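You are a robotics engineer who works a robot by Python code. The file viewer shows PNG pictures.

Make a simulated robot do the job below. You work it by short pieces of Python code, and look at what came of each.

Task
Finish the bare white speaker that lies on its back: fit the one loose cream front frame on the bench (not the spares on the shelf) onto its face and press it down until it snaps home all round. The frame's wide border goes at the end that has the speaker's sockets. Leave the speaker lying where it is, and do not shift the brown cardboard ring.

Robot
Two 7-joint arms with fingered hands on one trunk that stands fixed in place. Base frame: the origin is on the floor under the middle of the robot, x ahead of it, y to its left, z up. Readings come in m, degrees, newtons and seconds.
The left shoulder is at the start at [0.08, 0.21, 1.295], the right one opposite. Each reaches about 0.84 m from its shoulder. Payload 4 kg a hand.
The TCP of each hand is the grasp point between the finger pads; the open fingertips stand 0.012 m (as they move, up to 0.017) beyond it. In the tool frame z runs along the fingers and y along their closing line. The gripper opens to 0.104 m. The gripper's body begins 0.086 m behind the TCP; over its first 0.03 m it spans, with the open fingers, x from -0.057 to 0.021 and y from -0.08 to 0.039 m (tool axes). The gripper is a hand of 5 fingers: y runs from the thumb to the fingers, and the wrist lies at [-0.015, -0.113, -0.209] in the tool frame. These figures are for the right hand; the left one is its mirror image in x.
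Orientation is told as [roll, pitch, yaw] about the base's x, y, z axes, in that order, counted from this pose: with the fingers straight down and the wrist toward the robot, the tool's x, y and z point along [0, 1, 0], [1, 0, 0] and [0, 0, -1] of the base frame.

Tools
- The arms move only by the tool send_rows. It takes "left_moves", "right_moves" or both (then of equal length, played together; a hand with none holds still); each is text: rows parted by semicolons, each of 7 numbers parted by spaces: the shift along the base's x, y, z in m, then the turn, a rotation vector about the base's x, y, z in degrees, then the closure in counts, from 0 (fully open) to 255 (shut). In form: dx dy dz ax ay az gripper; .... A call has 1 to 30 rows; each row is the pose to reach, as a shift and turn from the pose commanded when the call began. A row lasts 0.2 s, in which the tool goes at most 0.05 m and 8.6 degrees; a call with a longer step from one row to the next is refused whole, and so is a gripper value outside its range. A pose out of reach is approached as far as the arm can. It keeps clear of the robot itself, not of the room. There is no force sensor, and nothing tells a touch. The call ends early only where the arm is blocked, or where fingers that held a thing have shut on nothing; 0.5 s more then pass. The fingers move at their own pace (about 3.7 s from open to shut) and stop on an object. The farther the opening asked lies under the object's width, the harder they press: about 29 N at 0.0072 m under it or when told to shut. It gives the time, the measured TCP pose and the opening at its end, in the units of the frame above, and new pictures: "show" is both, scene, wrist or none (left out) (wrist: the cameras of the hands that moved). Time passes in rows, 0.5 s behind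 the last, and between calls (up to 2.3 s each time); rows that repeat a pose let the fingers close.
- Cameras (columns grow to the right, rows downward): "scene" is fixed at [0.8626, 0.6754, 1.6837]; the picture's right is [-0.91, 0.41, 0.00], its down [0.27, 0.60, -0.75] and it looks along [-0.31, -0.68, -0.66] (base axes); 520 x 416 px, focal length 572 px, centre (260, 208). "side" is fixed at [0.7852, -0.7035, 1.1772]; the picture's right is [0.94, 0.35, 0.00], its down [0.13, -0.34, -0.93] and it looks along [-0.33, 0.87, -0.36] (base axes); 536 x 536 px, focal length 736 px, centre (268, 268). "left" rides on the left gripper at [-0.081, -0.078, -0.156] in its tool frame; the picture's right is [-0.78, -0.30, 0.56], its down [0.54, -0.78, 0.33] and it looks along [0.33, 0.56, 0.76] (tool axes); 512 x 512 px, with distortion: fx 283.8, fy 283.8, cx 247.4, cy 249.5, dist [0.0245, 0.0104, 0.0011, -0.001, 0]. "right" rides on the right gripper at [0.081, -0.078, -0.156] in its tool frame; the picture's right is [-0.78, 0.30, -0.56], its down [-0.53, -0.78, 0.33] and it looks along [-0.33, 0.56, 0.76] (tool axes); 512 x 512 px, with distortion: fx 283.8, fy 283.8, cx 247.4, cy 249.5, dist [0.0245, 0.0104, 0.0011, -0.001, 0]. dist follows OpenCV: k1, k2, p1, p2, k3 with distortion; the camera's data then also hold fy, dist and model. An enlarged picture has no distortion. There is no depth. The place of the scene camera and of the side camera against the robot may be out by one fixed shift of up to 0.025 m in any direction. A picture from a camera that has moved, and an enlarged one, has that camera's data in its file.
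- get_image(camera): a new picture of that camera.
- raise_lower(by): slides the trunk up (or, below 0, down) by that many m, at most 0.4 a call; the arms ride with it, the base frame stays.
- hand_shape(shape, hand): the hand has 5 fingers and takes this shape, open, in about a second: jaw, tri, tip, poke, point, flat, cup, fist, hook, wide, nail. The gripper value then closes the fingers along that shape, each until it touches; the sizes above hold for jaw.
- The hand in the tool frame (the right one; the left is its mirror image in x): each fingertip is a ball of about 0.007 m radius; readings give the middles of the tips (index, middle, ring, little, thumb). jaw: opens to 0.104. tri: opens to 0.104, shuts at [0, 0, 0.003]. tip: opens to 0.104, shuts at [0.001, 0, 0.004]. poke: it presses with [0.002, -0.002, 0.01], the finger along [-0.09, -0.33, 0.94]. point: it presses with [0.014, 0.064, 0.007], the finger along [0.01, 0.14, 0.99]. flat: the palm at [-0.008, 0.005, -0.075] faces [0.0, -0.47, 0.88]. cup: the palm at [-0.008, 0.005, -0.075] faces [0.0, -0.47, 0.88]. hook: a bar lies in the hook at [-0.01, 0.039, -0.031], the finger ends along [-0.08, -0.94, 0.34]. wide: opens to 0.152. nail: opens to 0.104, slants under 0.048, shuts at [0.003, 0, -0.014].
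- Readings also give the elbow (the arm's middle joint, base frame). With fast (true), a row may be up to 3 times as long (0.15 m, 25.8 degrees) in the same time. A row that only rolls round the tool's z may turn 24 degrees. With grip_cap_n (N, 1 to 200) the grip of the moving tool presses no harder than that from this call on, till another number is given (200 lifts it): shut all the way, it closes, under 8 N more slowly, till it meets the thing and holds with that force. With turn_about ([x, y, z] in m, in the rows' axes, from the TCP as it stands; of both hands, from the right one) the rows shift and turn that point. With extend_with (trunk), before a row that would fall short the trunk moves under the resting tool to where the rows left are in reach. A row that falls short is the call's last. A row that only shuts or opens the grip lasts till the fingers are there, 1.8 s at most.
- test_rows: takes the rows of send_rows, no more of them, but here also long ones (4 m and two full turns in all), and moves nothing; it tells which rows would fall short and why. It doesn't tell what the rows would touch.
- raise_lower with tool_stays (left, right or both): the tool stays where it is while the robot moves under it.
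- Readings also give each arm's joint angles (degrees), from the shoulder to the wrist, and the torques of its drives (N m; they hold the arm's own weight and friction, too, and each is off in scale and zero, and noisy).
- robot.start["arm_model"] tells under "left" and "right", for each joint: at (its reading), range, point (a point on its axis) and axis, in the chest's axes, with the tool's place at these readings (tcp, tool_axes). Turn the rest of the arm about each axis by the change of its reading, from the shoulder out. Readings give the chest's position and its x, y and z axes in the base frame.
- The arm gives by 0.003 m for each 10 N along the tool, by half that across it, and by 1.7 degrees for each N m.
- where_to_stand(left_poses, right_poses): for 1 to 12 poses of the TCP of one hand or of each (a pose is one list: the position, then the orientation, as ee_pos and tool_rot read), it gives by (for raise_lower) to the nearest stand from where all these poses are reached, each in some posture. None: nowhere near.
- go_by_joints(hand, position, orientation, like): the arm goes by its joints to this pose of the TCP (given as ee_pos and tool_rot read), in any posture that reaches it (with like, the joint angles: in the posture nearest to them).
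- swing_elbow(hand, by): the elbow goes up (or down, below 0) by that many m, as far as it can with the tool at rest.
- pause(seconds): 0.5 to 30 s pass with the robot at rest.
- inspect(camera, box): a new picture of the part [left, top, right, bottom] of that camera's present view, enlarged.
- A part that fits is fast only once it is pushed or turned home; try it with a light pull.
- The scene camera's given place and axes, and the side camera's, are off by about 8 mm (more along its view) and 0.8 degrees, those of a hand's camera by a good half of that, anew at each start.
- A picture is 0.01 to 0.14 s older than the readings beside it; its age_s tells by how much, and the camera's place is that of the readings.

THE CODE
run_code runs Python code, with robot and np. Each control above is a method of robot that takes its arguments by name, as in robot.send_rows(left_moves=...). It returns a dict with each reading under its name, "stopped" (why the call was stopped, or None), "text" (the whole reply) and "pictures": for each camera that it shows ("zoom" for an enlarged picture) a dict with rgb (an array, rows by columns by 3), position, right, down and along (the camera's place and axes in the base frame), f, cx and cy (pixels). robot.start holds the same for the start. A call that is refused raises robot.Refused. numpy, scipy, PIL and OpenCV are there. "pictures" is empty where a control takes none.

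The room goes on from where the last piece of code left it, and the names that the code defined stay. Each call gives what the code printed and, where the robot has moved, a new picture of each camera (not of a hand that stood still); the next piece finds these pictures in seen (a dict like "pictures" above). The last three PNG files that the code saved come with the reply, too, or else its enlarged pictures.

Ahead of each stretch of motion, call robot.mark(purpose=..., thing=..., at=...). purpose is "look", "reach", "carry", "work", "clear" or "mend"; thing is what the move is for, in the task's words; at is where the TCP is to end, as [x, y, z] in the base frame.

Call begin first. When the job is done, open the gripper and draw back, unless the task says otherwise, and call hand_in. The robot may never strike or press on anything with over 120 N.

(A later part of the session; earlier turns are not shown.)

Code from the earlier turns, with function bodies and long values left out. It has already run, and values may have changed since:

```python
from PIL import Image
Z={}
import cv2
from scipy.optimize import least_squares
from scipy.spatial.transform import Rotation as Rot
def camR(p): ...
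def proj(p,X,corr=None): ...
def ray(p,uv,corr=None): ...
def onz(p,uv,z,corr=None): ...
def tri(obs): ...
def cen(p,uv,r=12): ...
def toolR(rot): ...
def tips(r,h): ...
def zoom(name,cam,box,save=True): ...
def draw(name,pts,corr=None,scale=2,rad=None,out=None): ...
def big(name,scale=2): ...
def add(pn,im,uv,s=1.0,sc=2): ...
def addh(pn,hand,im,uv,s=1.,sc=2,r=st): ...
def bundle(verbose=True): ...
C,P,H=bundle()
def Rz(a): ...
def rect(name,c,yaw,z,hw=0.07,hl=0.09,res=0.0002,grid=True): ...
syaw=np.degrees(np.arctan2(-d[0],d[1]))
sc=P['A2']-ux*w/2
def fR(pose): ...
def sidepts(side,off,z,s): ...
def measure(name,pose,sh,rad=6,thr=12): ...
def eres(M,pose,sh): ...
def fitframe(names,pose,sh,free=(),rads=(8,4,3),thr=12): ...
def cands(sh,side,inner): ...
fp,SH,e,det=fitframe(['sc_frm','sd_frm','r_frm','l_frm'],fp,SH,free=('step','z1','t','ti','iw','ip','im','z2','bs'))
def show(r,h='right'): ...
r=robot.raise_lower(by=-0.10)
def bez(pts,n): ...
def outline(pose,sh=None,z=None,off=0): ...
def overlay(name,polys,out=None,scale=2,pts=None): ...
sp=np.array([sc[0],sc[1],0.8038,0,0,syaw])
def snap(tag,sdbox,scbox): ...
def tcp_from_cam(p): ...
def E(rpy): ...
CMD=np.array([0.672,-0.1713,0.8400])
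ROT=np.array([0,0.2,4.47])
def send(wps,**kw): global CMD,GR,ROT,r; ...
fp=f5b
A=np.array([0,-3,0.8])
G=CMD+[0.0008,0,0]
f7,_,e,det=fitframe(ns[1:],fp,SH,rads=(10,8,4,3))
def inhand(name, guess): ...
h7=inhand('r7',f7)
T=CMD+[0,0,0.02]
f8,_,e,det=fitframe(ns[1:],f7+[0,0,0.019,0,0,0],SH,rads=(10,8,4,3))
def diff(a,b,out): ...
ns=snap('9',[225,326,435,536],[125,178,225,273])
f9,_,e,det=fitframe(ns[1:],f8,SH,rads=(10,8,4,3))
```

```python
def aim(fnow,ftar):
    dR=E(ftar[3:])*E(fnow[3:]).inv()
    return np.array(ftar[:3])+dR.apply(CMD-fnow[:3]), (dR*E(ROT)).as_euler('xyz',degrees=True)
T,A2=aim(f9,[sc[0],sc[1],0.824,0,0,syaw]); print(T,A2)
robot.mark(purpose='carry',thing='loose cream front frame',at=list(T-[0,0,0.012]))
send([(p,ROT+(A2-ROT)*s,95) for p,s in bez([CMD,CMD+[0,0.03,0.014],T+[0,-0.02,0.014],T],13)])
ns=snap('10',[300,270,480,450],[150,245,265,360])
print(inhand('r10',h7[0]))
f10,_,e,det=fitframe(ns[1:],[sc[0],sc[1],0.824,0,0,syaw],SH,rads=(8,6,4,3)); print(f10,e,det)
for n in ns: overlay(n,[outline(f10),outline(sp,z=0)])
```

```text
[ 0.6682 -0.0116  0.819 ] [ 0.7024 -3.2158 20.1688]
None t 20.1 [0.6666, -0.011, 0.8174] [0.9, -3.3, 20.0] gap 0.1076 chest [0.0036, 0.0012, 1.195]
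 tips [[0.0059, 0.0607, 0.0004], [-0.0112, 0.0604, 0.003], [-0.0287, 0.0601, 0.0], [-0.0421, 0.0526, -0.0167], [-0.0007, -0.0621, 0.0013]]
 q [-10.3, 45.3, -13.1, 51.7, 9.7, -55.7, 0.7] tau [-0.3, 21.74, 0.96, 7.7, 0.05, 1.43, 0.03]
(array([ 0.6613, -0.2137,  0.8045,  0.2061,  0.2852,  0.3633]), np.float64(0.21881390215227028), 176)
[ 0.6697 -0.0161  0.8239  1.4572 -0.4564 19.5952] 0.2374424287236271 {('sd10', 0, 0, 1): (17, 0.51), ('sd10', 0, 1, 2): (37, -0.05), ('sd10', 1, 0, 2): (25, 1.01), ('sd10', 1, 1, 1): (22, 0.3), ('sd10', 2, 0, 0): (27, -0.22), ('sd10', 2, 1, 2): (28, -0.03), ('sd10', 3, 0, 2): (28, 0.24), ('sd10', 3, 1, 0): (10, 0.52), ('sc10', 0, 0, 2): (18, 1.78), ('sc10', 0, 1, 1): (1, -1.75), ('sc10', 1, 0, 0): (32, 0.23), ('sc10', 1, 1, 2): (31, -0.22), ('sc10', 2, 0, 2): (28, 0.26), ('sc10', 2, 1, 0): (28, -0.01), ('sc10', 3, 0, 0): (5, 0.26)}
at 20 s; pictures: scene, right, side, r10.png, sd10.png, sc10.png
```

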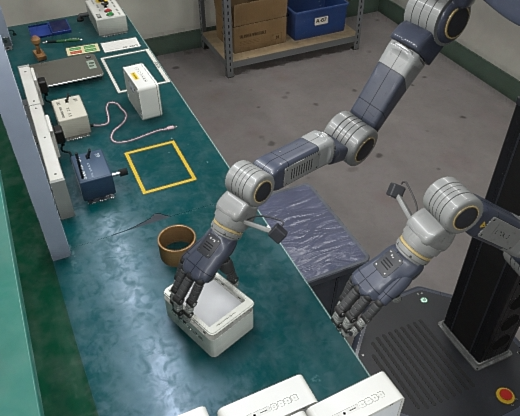

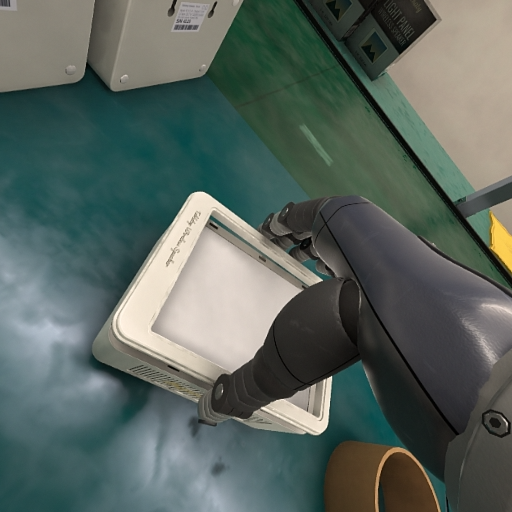

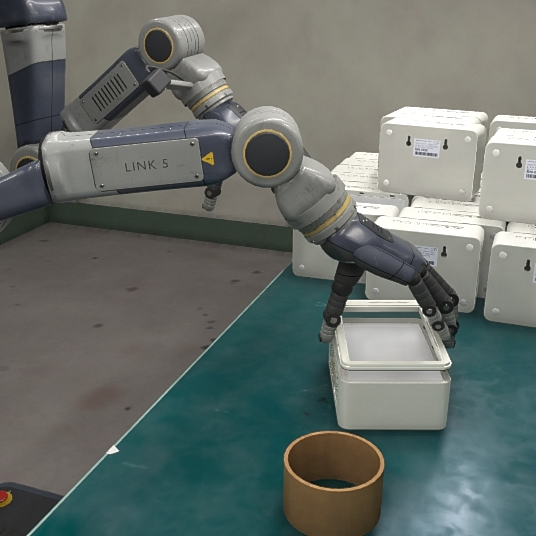

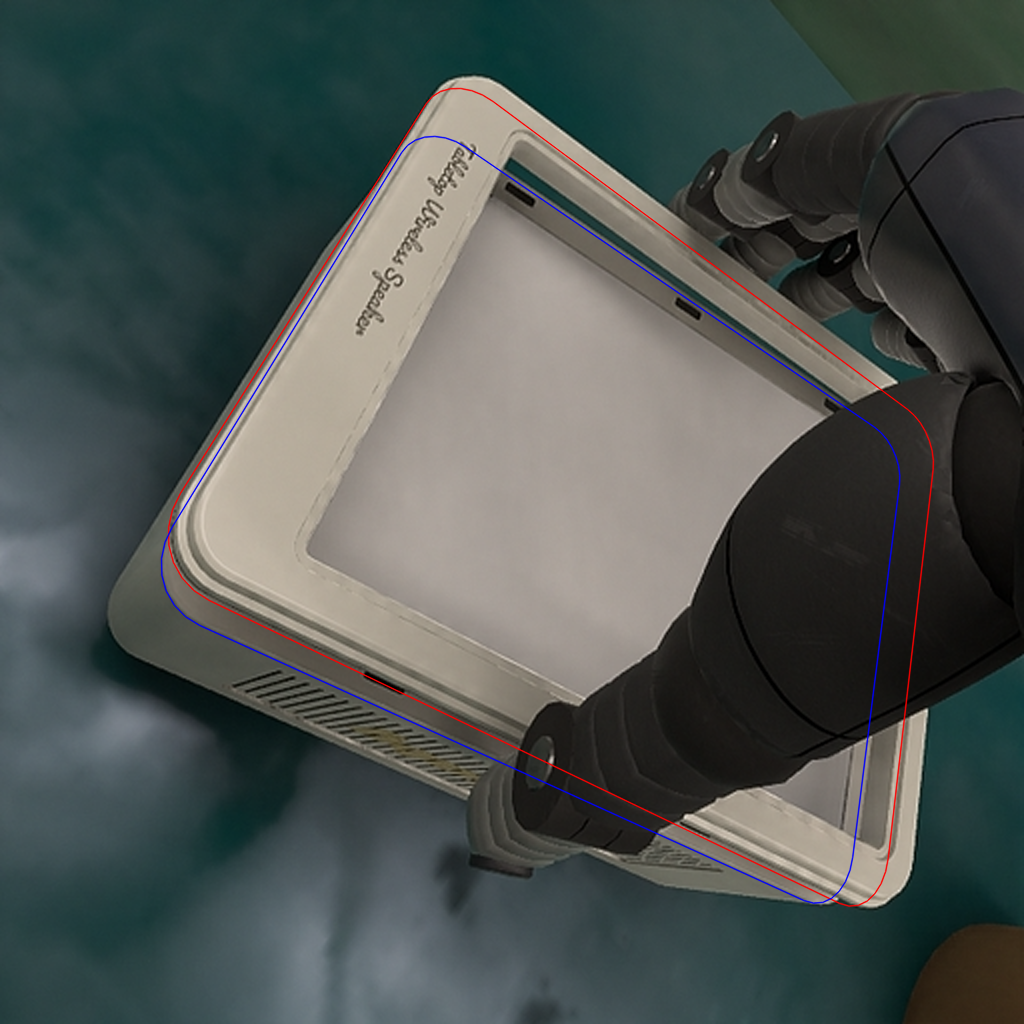

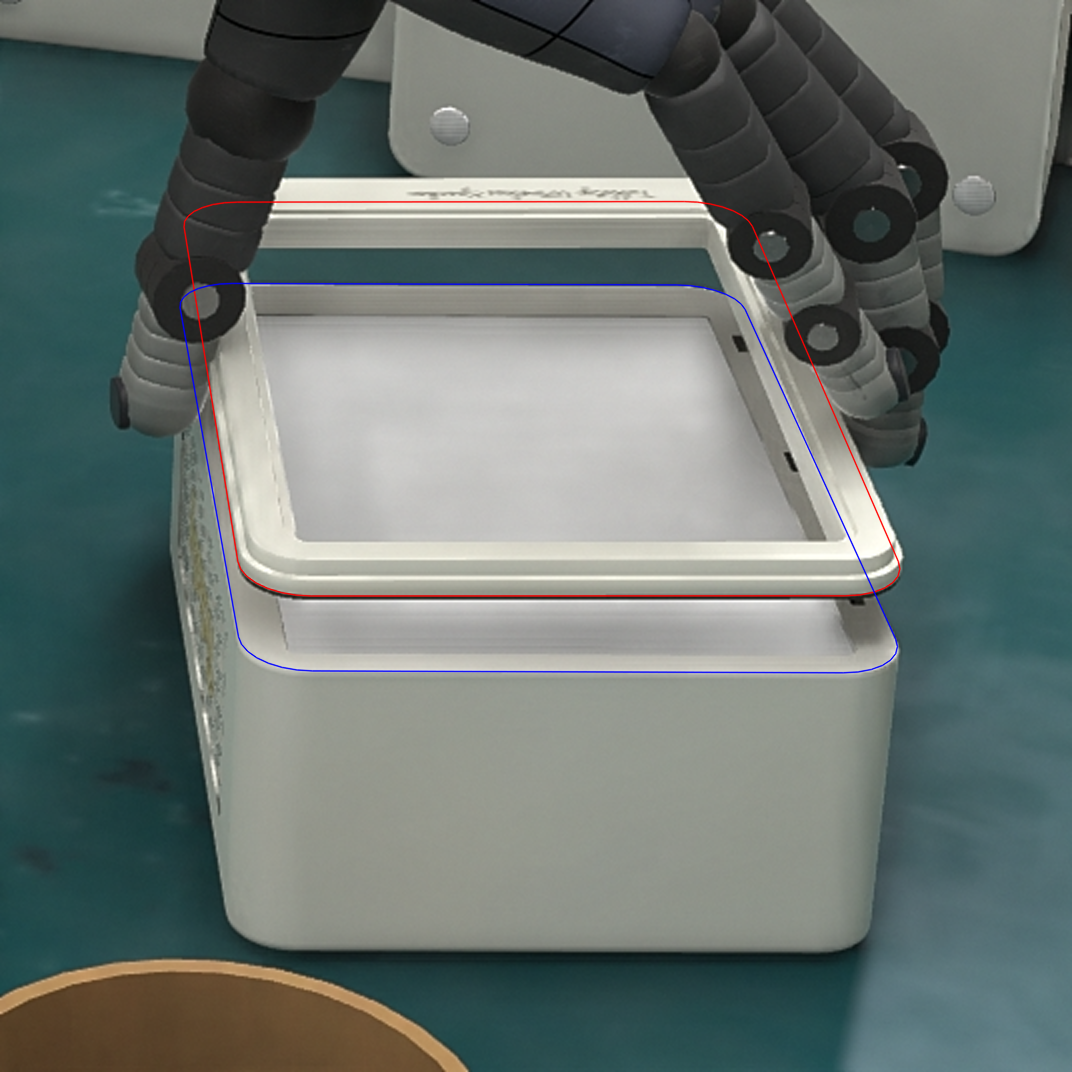

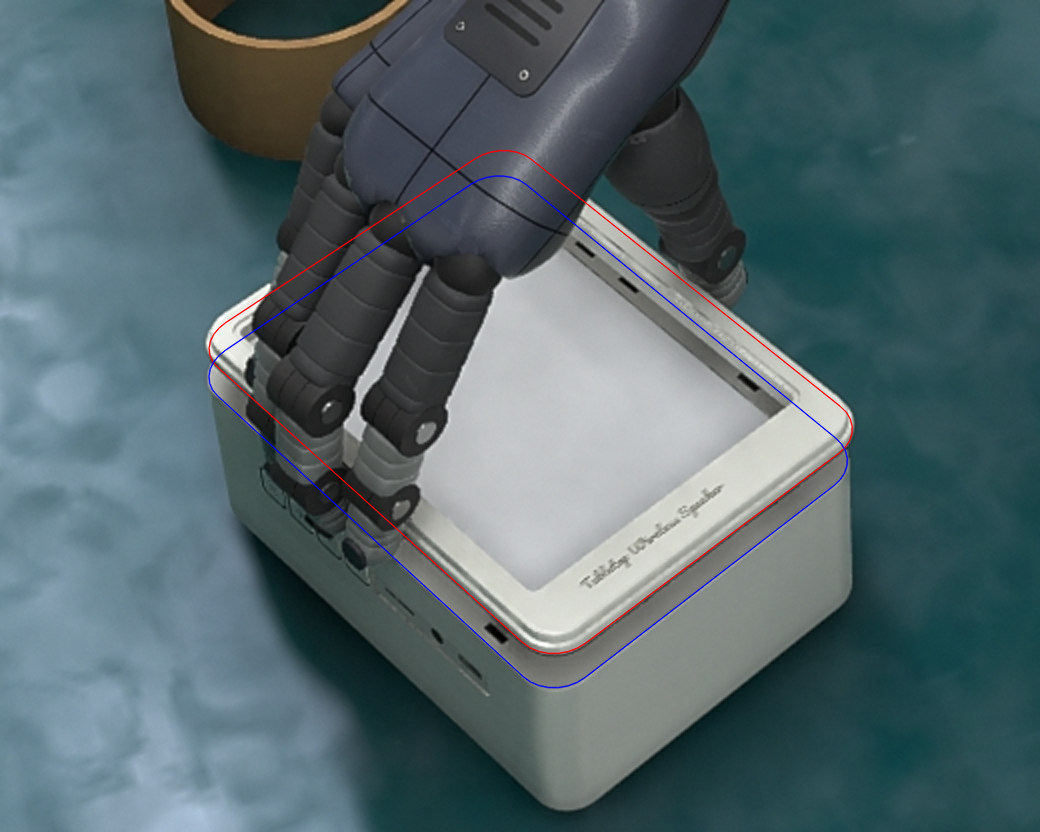

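```python
def register(name,obs):
    p=Z[name]; p0=np.array(p['position'],float); R0=camR(p)
    def mk(x):
        q=dict(p); q['position']=p0+x[:3]; R=Rot.from_rotvec(x[3:]).apply(R0); q['right'],q['down'],q['along']=R; return q
    o=least_squares(lambda x:np.concatenate([(proj(mk(x),P[n],C['right'])[0]-uv)/0.3 for n,uv in obs.items()]+[x[:3]/0.0015,x[3:]/np.radians(0.15)]),np.zeros(6),x_scale=0.001)
    print(o.x[:3],np.degrees(o.x[3:]),o.fun); Z[name+'c']=mk(o.x)
register('r10',{n:cen(Z['r10'],np.array(uv)/2,9) if n!='B3' else np.array(uv)/2 for n,uv in {'A3':(520,195),'A2':(688,308),'B3':(384,683)}.items()})
def rel(f): return np.r_[(f[:3]-sp[:3])@fR(sp)*1000,f[3:]-sp[3:]]
for names in (['r10c'],['r10c','sd10'],['r10c','sc10'],['sd10','sc10'],['r10c','sd10','sc10']):
    f,_,e,det=fitframe(names,f10,SH,rads=(4,3,2)); print(names,rel(f),e)
f10=f
overlay('r10c',[outline(f10),outline(sp,z=0),outline(f10,z=0,off=0.0013)])
zoom('sd10z','side',[322,290,462,400],False); overlay('sd10z',[outline(f10),outline(sp,z=0),outline(f10,z=0,off=0.0013)])
```

```text
[ 0.0006  0.0003 -0.0019] [-0.0039  0.0538 -0.0542] [-0.5684 -0.1957  0.4096  0.7237  0.0956 -0.3487  0.377   0.2268 -1.2539 -0.0259  0.3589 -0.3614]
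['r10c'] [ 1.5392  2.0141 18.8701  1.1694  0.1284 -0.4163] 0.12891109464297018
['r10c', 'sd10'] [ 0.029   2.3926 20.0481  1.4573 -0.3774 -0.3041] 0.23193801347716997
['r10c', 'sc10'] [ 0.4822  2.171  20.0375  1.4834  0.1234 -0.3572] 0.21605938000471092
['sd10', 'sc10'] [ 0.0387  2.2495 20.0932  1.4571 -0.4086 -0.362 ] 0.24224456160206034
['r10c', 'sd10', 'sc10'] [ 0.0849  2.2614 20.0452  1.4707 -0.3611 -0.2986] 0.2384450850314549
at 20 s; pictures: r10c.png, sd10z.png
```

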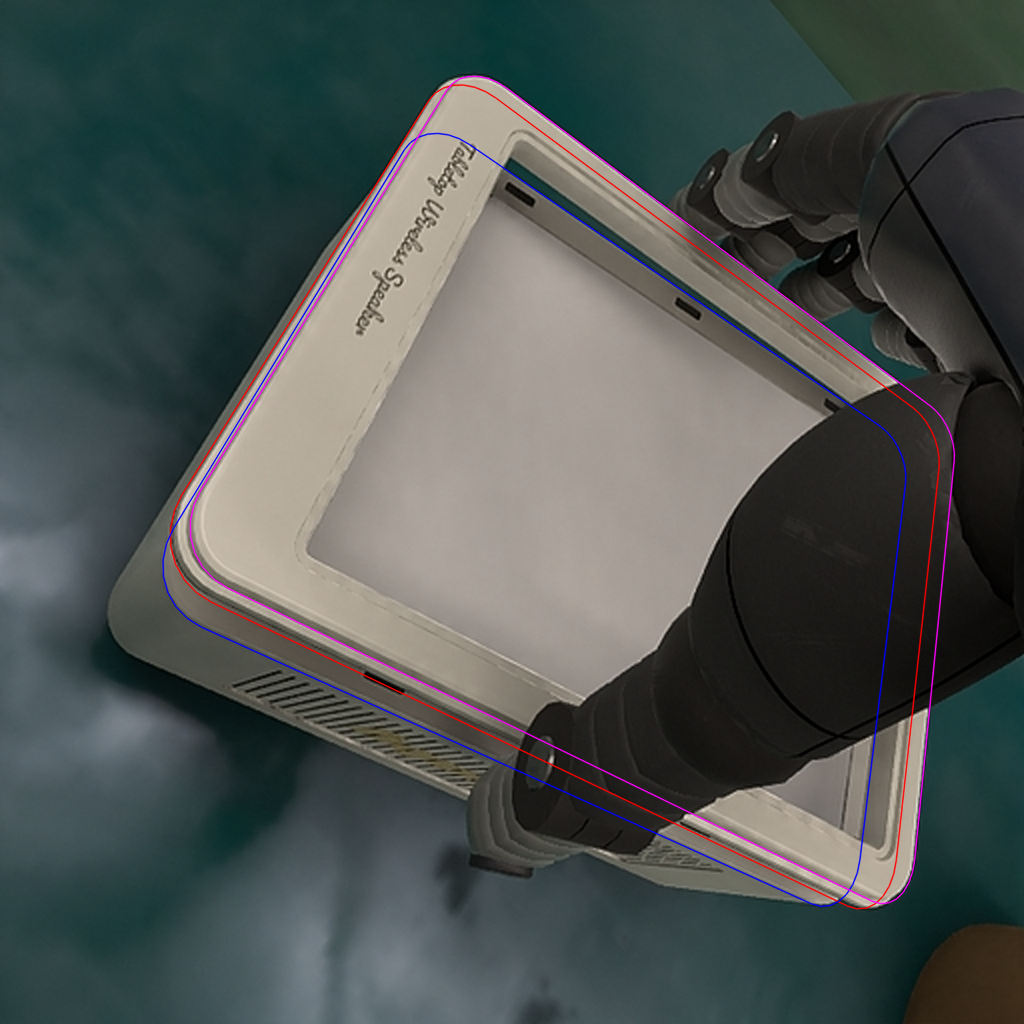

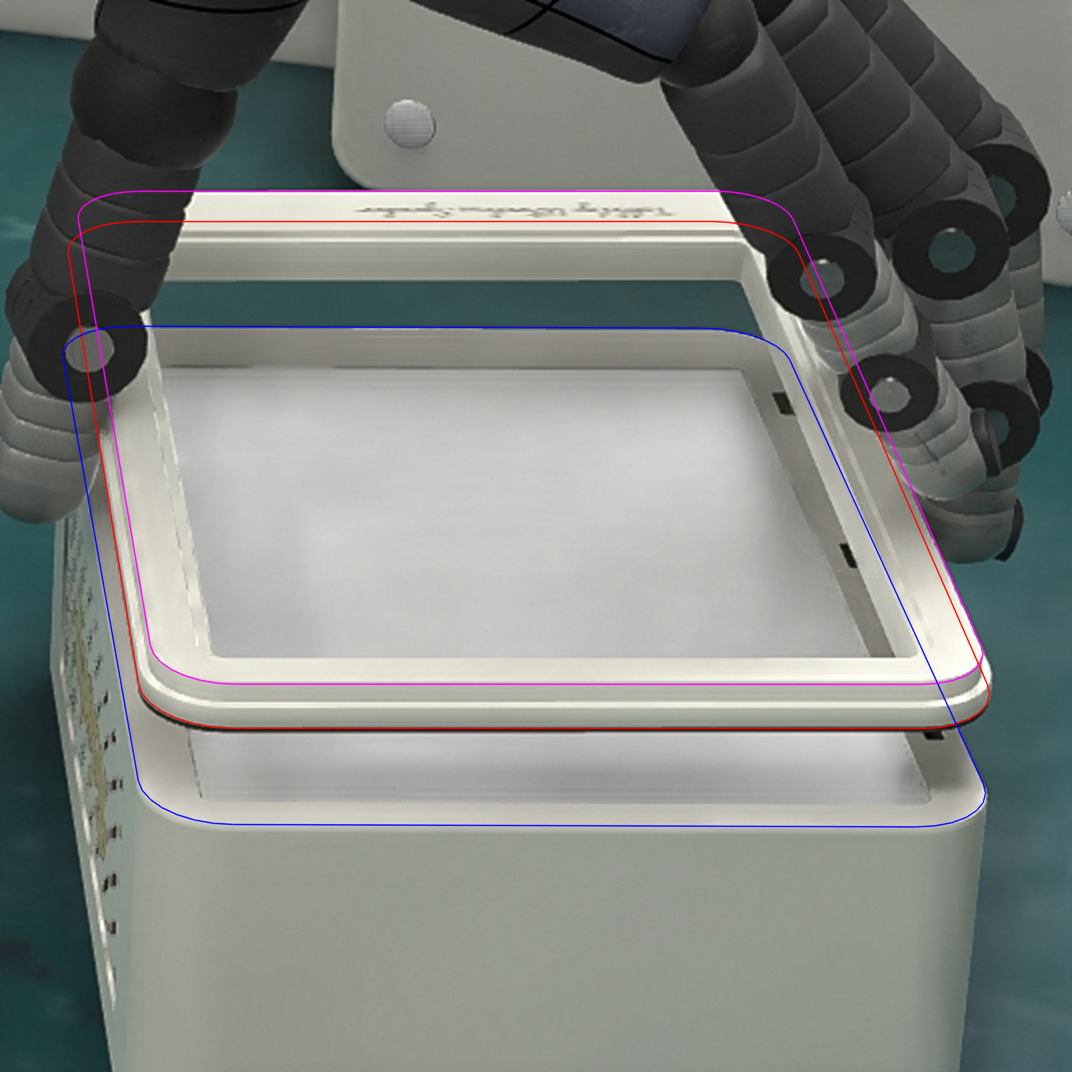

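```python
fm=f10.copy(); fm[4]=-0.2
T,A3=aim(fm,[sc[0],sc[1],0.8135,0,0,syaw]); print(T,A3)
robot.mark(purpose='carry',thing='loose cream front frame',at=list(T))
send([(p,ROT+(A3-ROT)*min(1,1.3*s),95) for p,s in bez([CMD,[T[0],T[1],CMD[2]-0.003],T],4)])
ns=snap('11',[315,285,465,405],[155,255,265,360])
print(inhand('r11',h7[0]))
f11,_,e,det=fitframe(ns[1:],[sc[0],sc[1],0.8135,0,0,syaw],SH,rads=(5,4,3),thr=6); print(rel(f11),e,det)
for n in ns: overlay(n,[outline(f11),outline(sp,z=0),outline(f11,z=0,off=0.0013)])
```

```text
[ 0.6689 -0.0139  0.8086] [-0.7685 -3.0018 20.5446]
None t 21.3 [0.6682, -0.0141, 0.8075] [-0.8, -3.3, 20.4] gap 0.1076 chest [0.0036, 0.0012, 1.195]
 tips [[0.0059, 0.0607, 0.0004], [-0.0112, 0.0604, 0.003], [-0.0287, 0.0601, 0.0], [-0.0421, 0.0526, -0.0167], [-0.0007, -0.0621, 0.0013]]
 q [-10.5, 45.0, -13.7, 50.2, 8.4, -54.0, 0.6] tau [0.26, 20.8, 0.82, 7.8, 0.03, 1.5, -0.05]
(array([ 0.6614, -0.214 ,  0.8043,  0.129 ,  0.0803,  0.3107]), np.float64(0.18073583669130022), 181)
[ 0.2726 -0.03    9.6476 -0.2191 -0.3951 -0.0489] 0.23343454612037726 {('sd11', 0, 0, 1): (24, 0.23), ('sd11', 0, 1, 2): (39, 0.0), ('sd11', 1, 0, 2): (27, 1.76), ('sd11', 1, 1, 1): (34, 0.23), ('sd11', 2, 0, 0): (27, -0.22), ('sd11', 2, 1, 2): (28, -0.02), ('sd11', 3, 0, 2): (28, 0.56), ('sd11', 3, 1, 0): (28, 0.44), ('sc11', 0, 0, 2): (25, 2.03), ('sc11', 0, 1, 1): (16, 0.47), ('sc11', 1, 0, 0): (30, 0.22), ('sc11', 1, 1, 2): (29, 0.03), ('sc11', 2, 0, 2): (28, 0.28), ('sc11', 2, 1, 1): (28, 0.22), ('sc11', 3, 0, 0): (9, 0.21)}
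at 21 s; pictures: scene, right, side, r11.png, sd11.png, sc11.png
```

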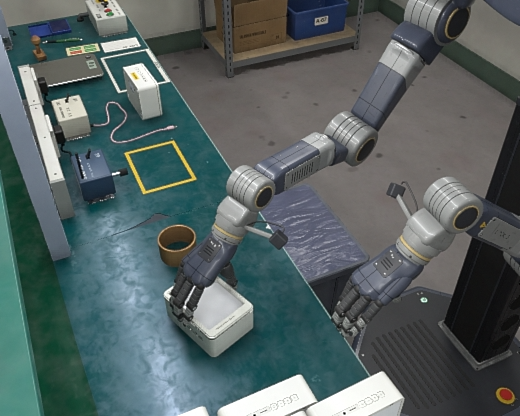

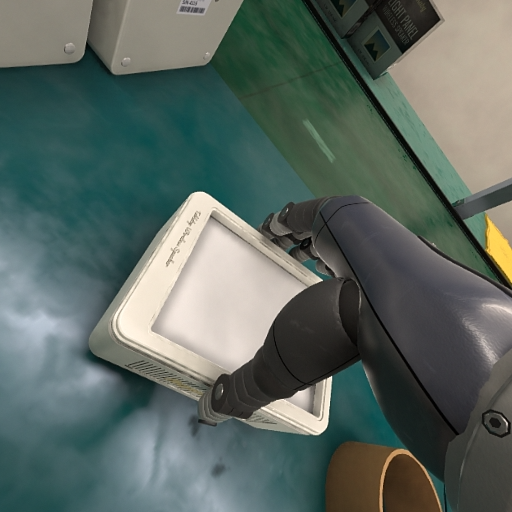

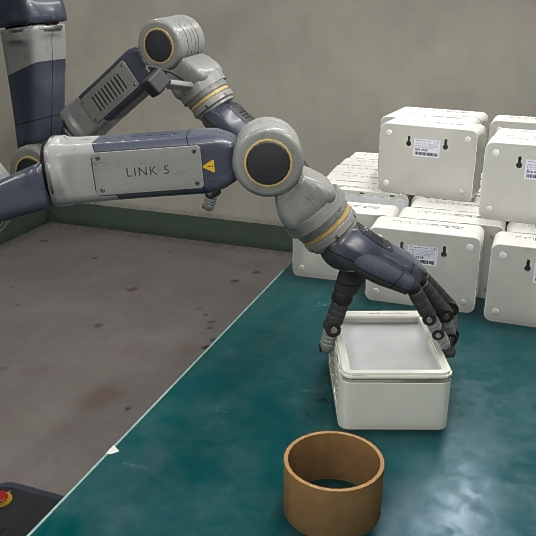

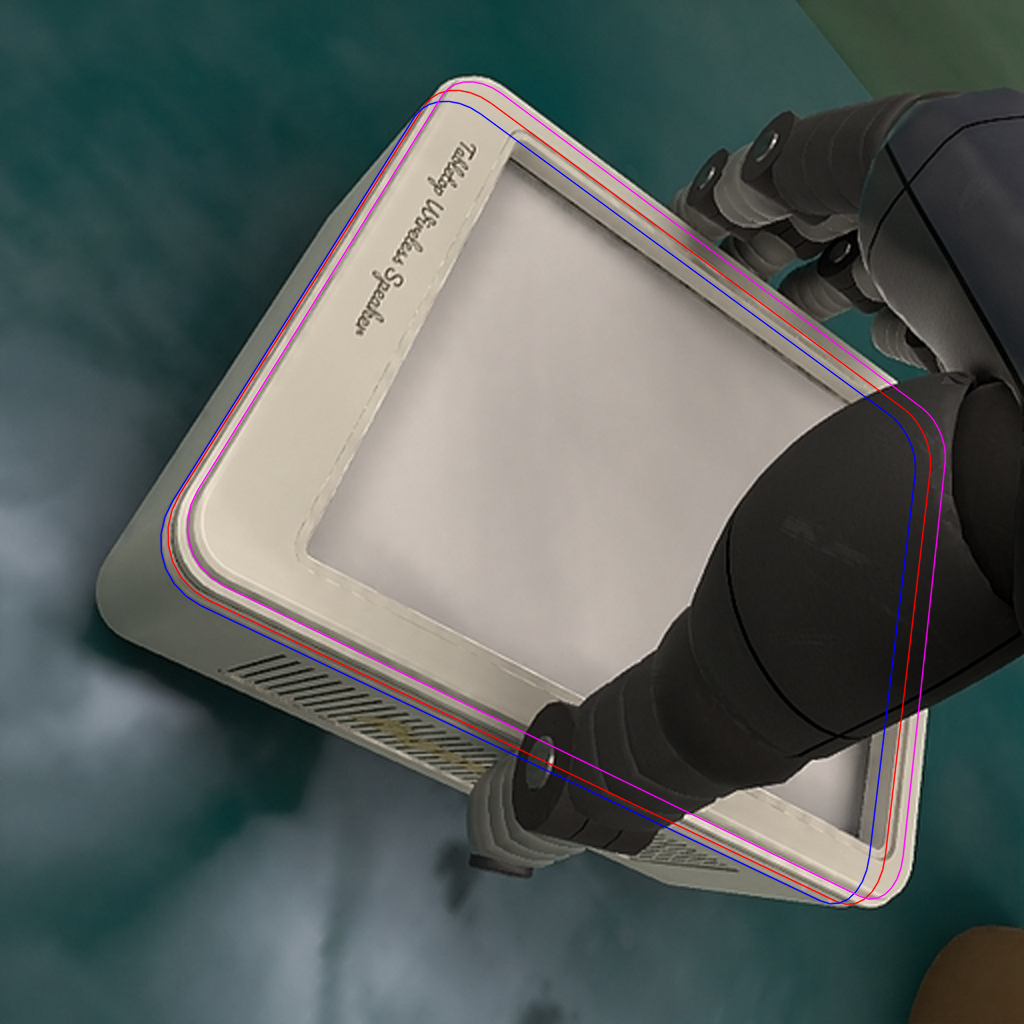

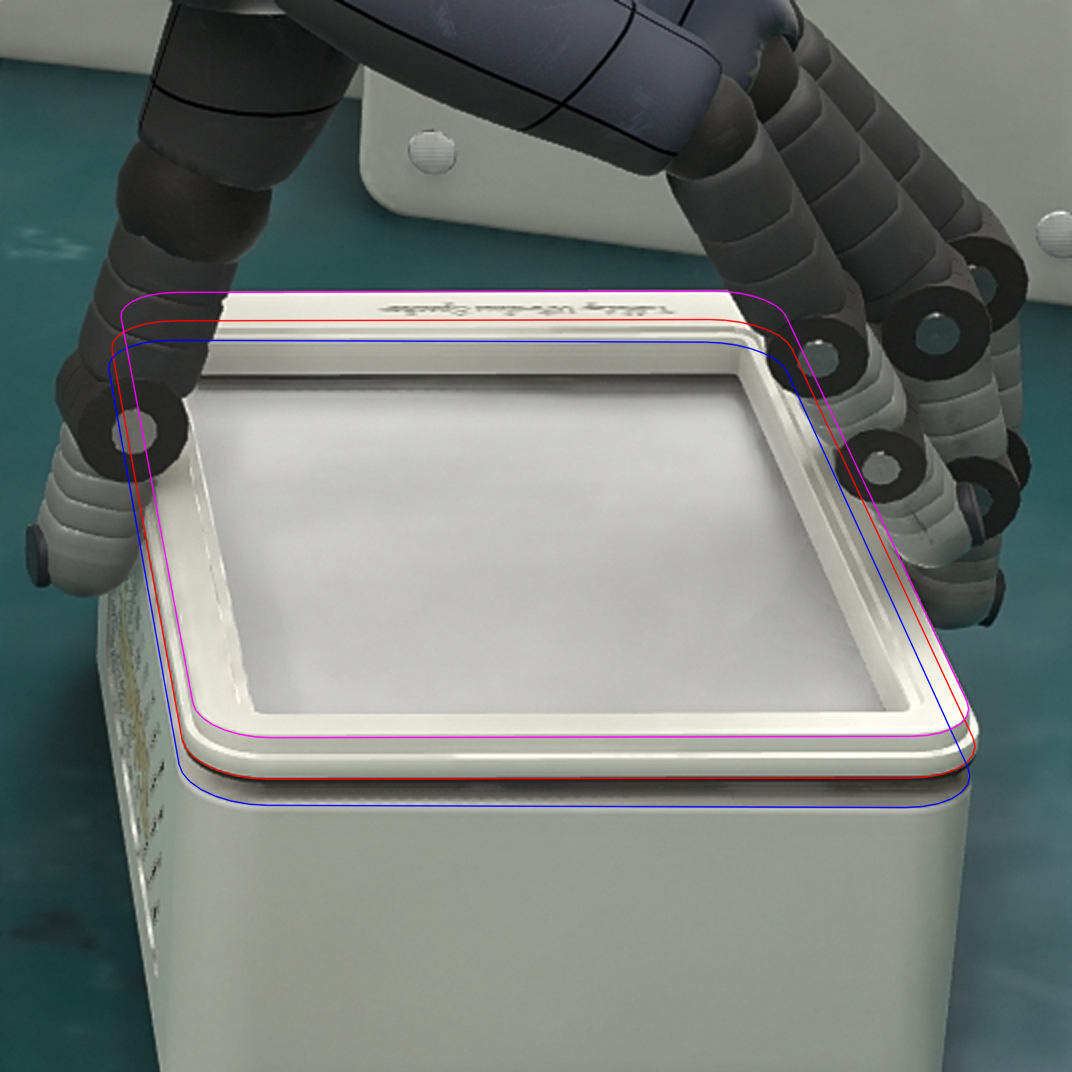

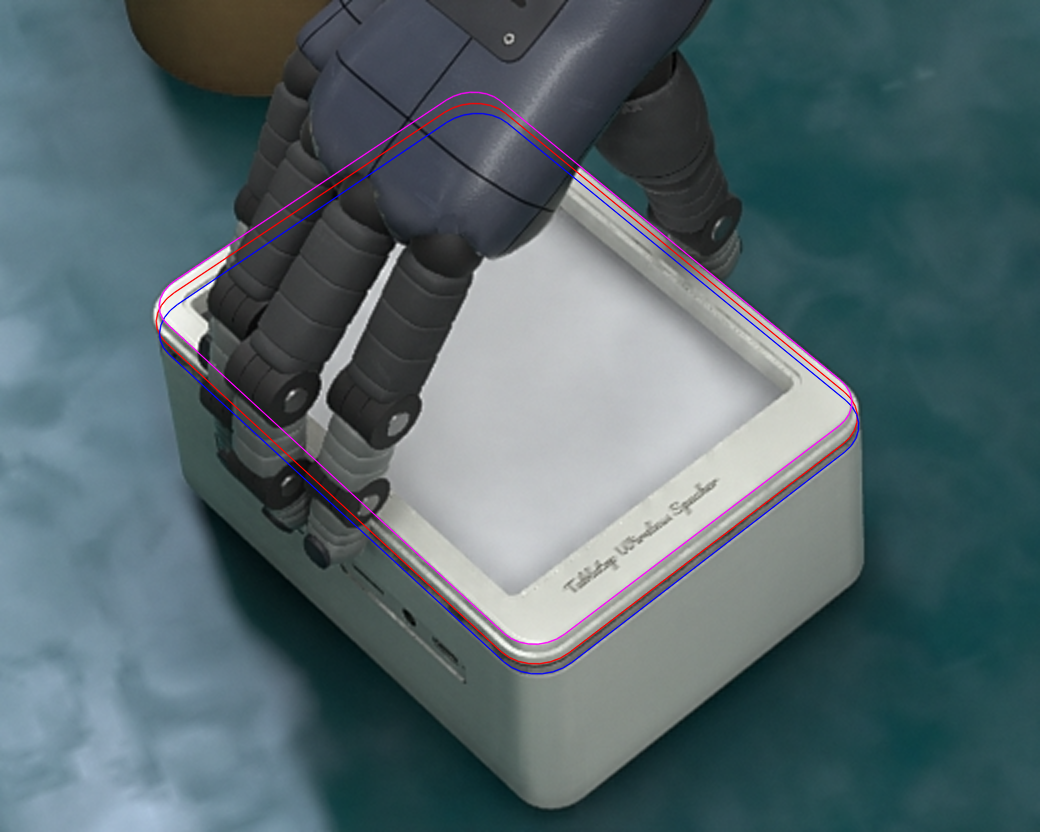

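```python
T=CMD+fR(sp)@[-0.0004,0,-0.0042]
robot.mark(purpose='carry',thing='loose cream front frame',at=list(T))
send([(p,ROT,95) for p,s in bez([CMD,[T[0],T[1],CMD[2]-0.001],T],3)])
ns=snap('12',[315,285,465,405],[155,255,265,360])
print(inhand('r12',h7[0]))
f12,_,e,det=fitframe(ns[1:],[sc[0],sc[1],0.8112,0,0,syaw],SH,rads=(5,4,3),thr=6); print(rel(f12),e,det)
for n in ns[1:]: overlay(n,[outline(sp,z=0),outline(f12,z=0,off=0.0013)])
big('r12')
```

```text
None t 22.0 [0.6678, -0.0142, 0.8062] [-0.8, -3.4, 20.4] gap 0.1076 chest [0.0025, 0.0009, 1.1957]
 tips [[0.0059, 0.0607, 0.0004], [-0.0112, 0.0604, 0.003], [-0.0287, 0.0601, 0.0], [-0.0421, 0.0526, -0.0167], [-0.0007, -0.0621, 0.0013]]
 q [-10.5, 44.9, -13.6, 49.9, 8.5, -53.5, 0.5] tau [-0.13, 18.69, 0.73, 5.89, 0.01, 0.89, -0.08]
(array([ 0.6615, -0.2141,  0.8047,  0.2975,  0.3744,  0.334 ]), np.float64(0.21370529311537745), 128)
[ 0.1406 -0.4229  7.5727  0.0063 -0.1813 -0.093 ] 0.26891398498573893 {('sd12', 0, 0, 1): (20, 0.26), ('sd12', 0, 1, 2): (20, 0.23), ('sd12', 1, 0, 2): (25, 1.72), ('sd12', 1, 1, 1): (33, 0.04), ('sd12', 2, 0, 0): (27, -0.01), ('sd12', 2, 1, 2): (24, 0.02), ('sd12', 3, 0, 2): (28, 0.61), ('sd12', 3, 1, 0): (28, 0.27), ('sc12', 0, 0, 2): (22, 2.17), ('sc12', 0, 1, 1): (17, 0.46), ('sc12', 1, 0, 0): (29, 0.19), ('sc12', 2, 0, 2): (28, 0.53), ('sc12', 2, 1, 1): (28, 0.22), ('sc12', 3, 0, 0): (8, 0.2)}
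at 22 s; pictures: scene, side, sd12.png, sc12.png, r12_b.png
```

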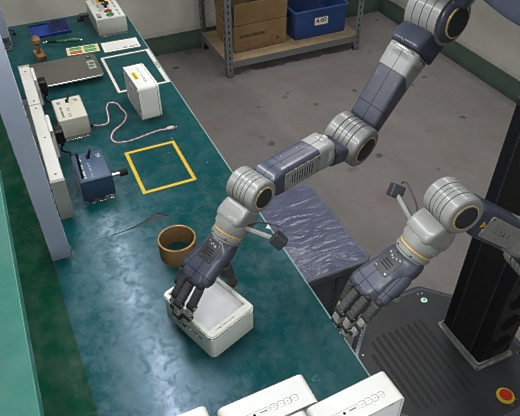

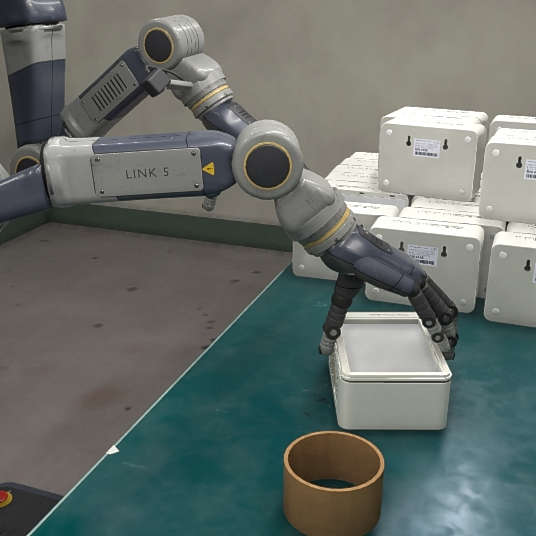

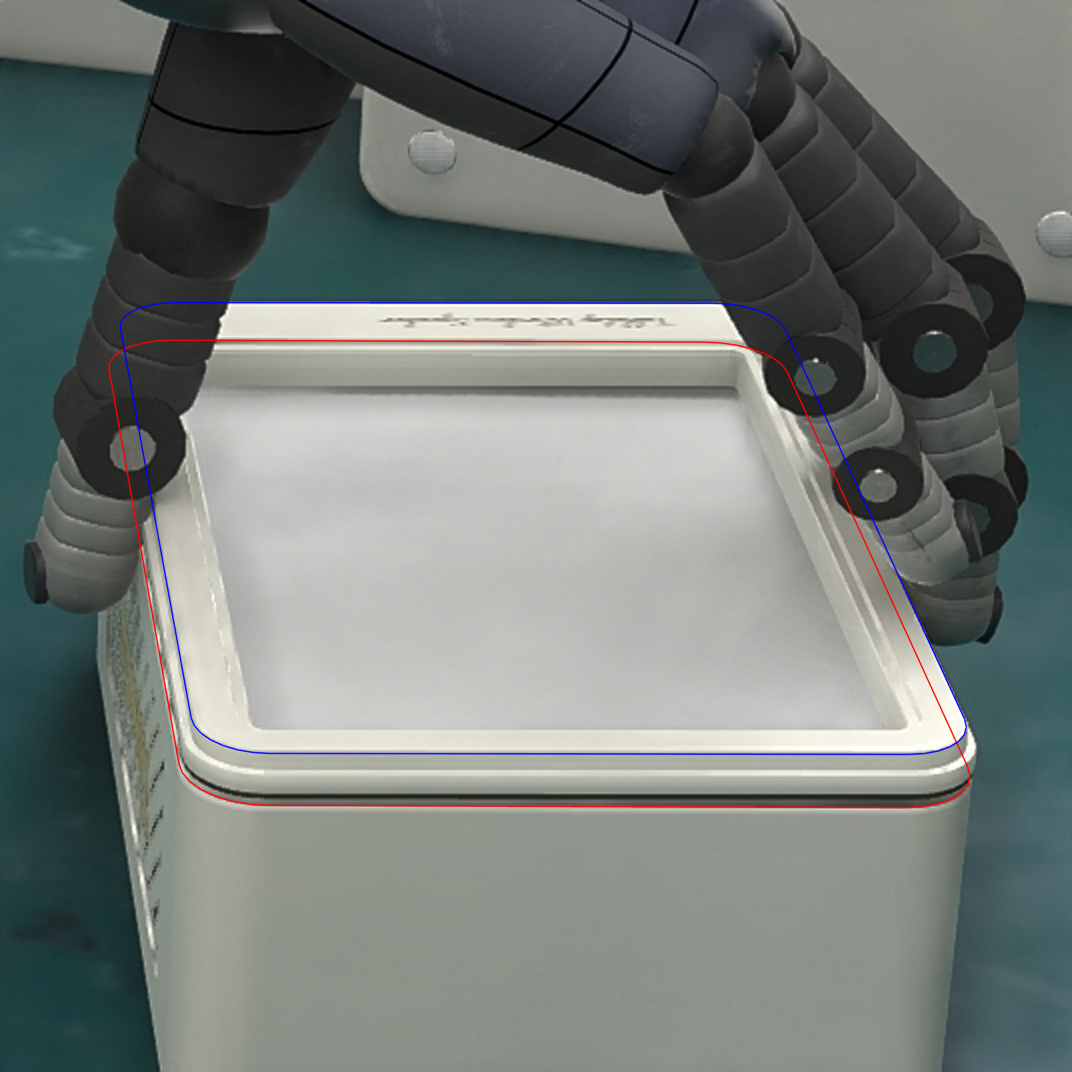

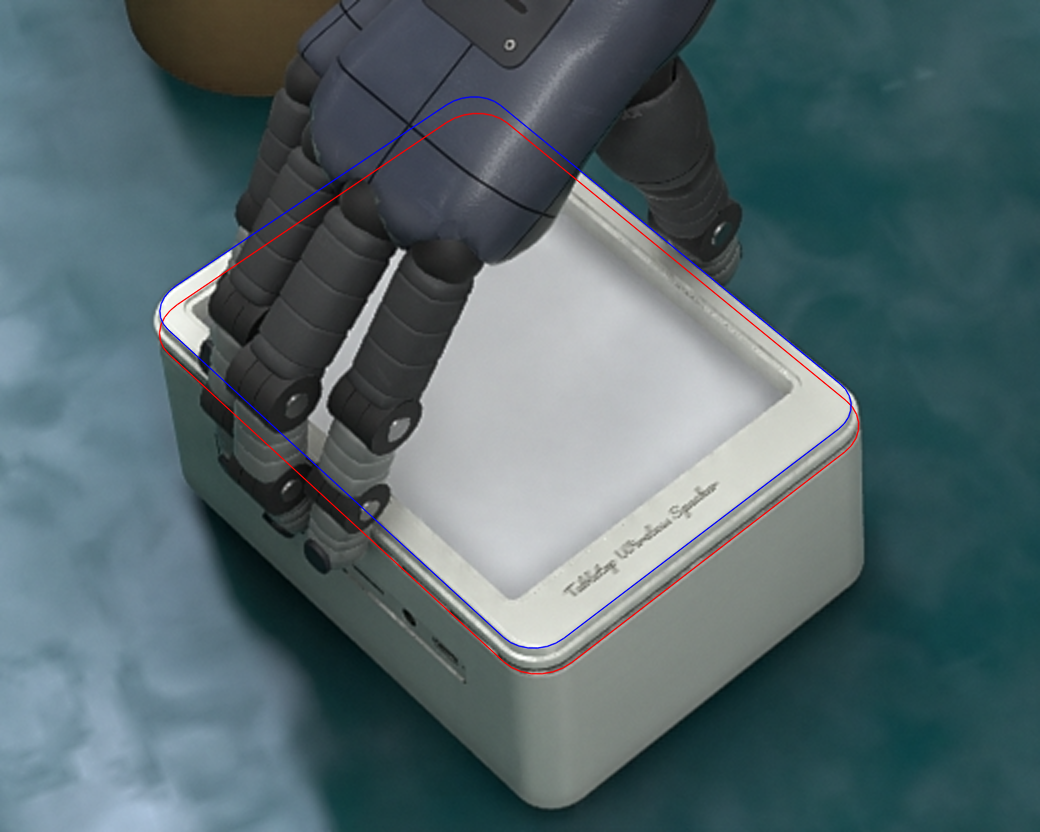

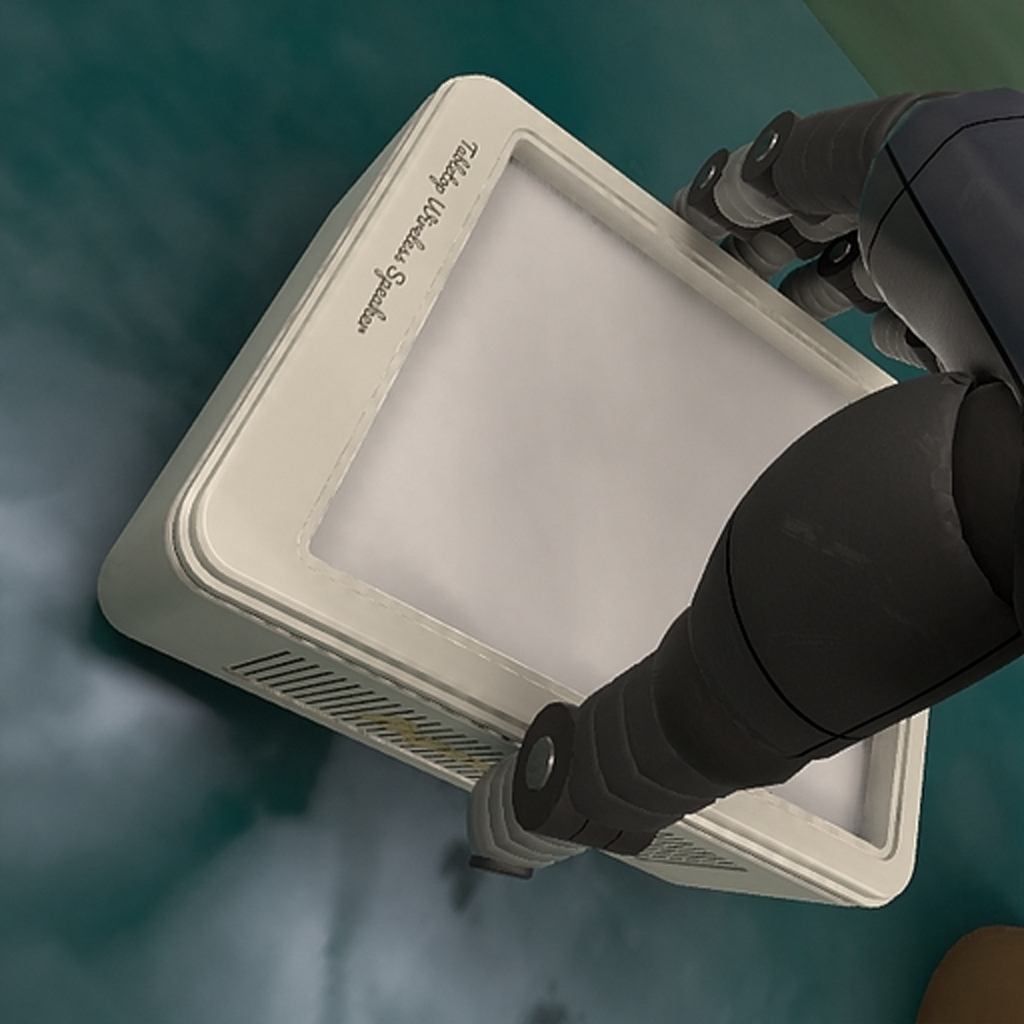

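```python
def at(u,v,z): return np.array([sc[0],sc[1],0])+fR(sp)@[u,v,0]+[0,0,z]
AP=np.array([0,-1.0,syaw])
T=at(0.0005,0.040,0.831)
robot.mark(purpose='reach',thing='cream front frame, wide end',at=list(T))
c0=CMD.copy(); a0=ROT.copy()
w=[(c0,a0,60),(c0+[0,0,0.006],a0,58),(c0+[0,0,0.018],a0+(AP-a0)*0.3,58),(at(0,0.010,0.832),a0+(AP-a0)*0.7,66),(at(0,0.021,0.835),AP,84),(at(0.0003,0.033,0.834),AP,102),(at(0.0005,0.039,0.832),AP,117),(T,AP,117)]
send(w)
print((tips(r,'right')-sp[:3])@fR(sp))
ns=snap('13',[315,270,465,405],[155,255,265,360])
f13,_,e,det=fitframe(ns[1:],f12,SH,rads=(5,4,3),thr=6); print(rel(f13),e)
for n in ns: overlay(n,[outline(sp,z=0),outline(f13,z=0,off=0.0013)],pts=tips(r,'right'))
```

```text
None t 24.9 [0.6568, 0.02, 0.829] [-0.2, -1.2, 19.9] gap 0.0872 chest [0.0029, 0.001, 1.1956]
 tips [[0.0063, 0.0477, 0.0056], [-0.0108, 0.0493, 0.0036], [-0.0269, 0.0492, -0.0002], [-0.0426, 0.0496, -0.015], [0.0, -0.0483, 0.0043]]
 q [-14.3, 47.7, -14.1, 50.8, 6.4, -59.5, 6.1] tau [0.16, 20.57, 0.87, 7.99, -0.02, 1.21, -0.04]
[[ 0.048   0.0468  0.0206]
 [ 0.0496  0.0297  0.0227]
 [ 0.0494  0.0136  0.0265]
 [ 0.0495 -0.002   0.0414]
 [-0.048   0.0406  0.0199]]
[-0.4758 -0.3088  7.8045 -0.0249  0.0278 -0.0564] 0.23965382229584214
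at 25 s; pictures: scene, right, side, r13.png, sd13.png, sc13.png
```

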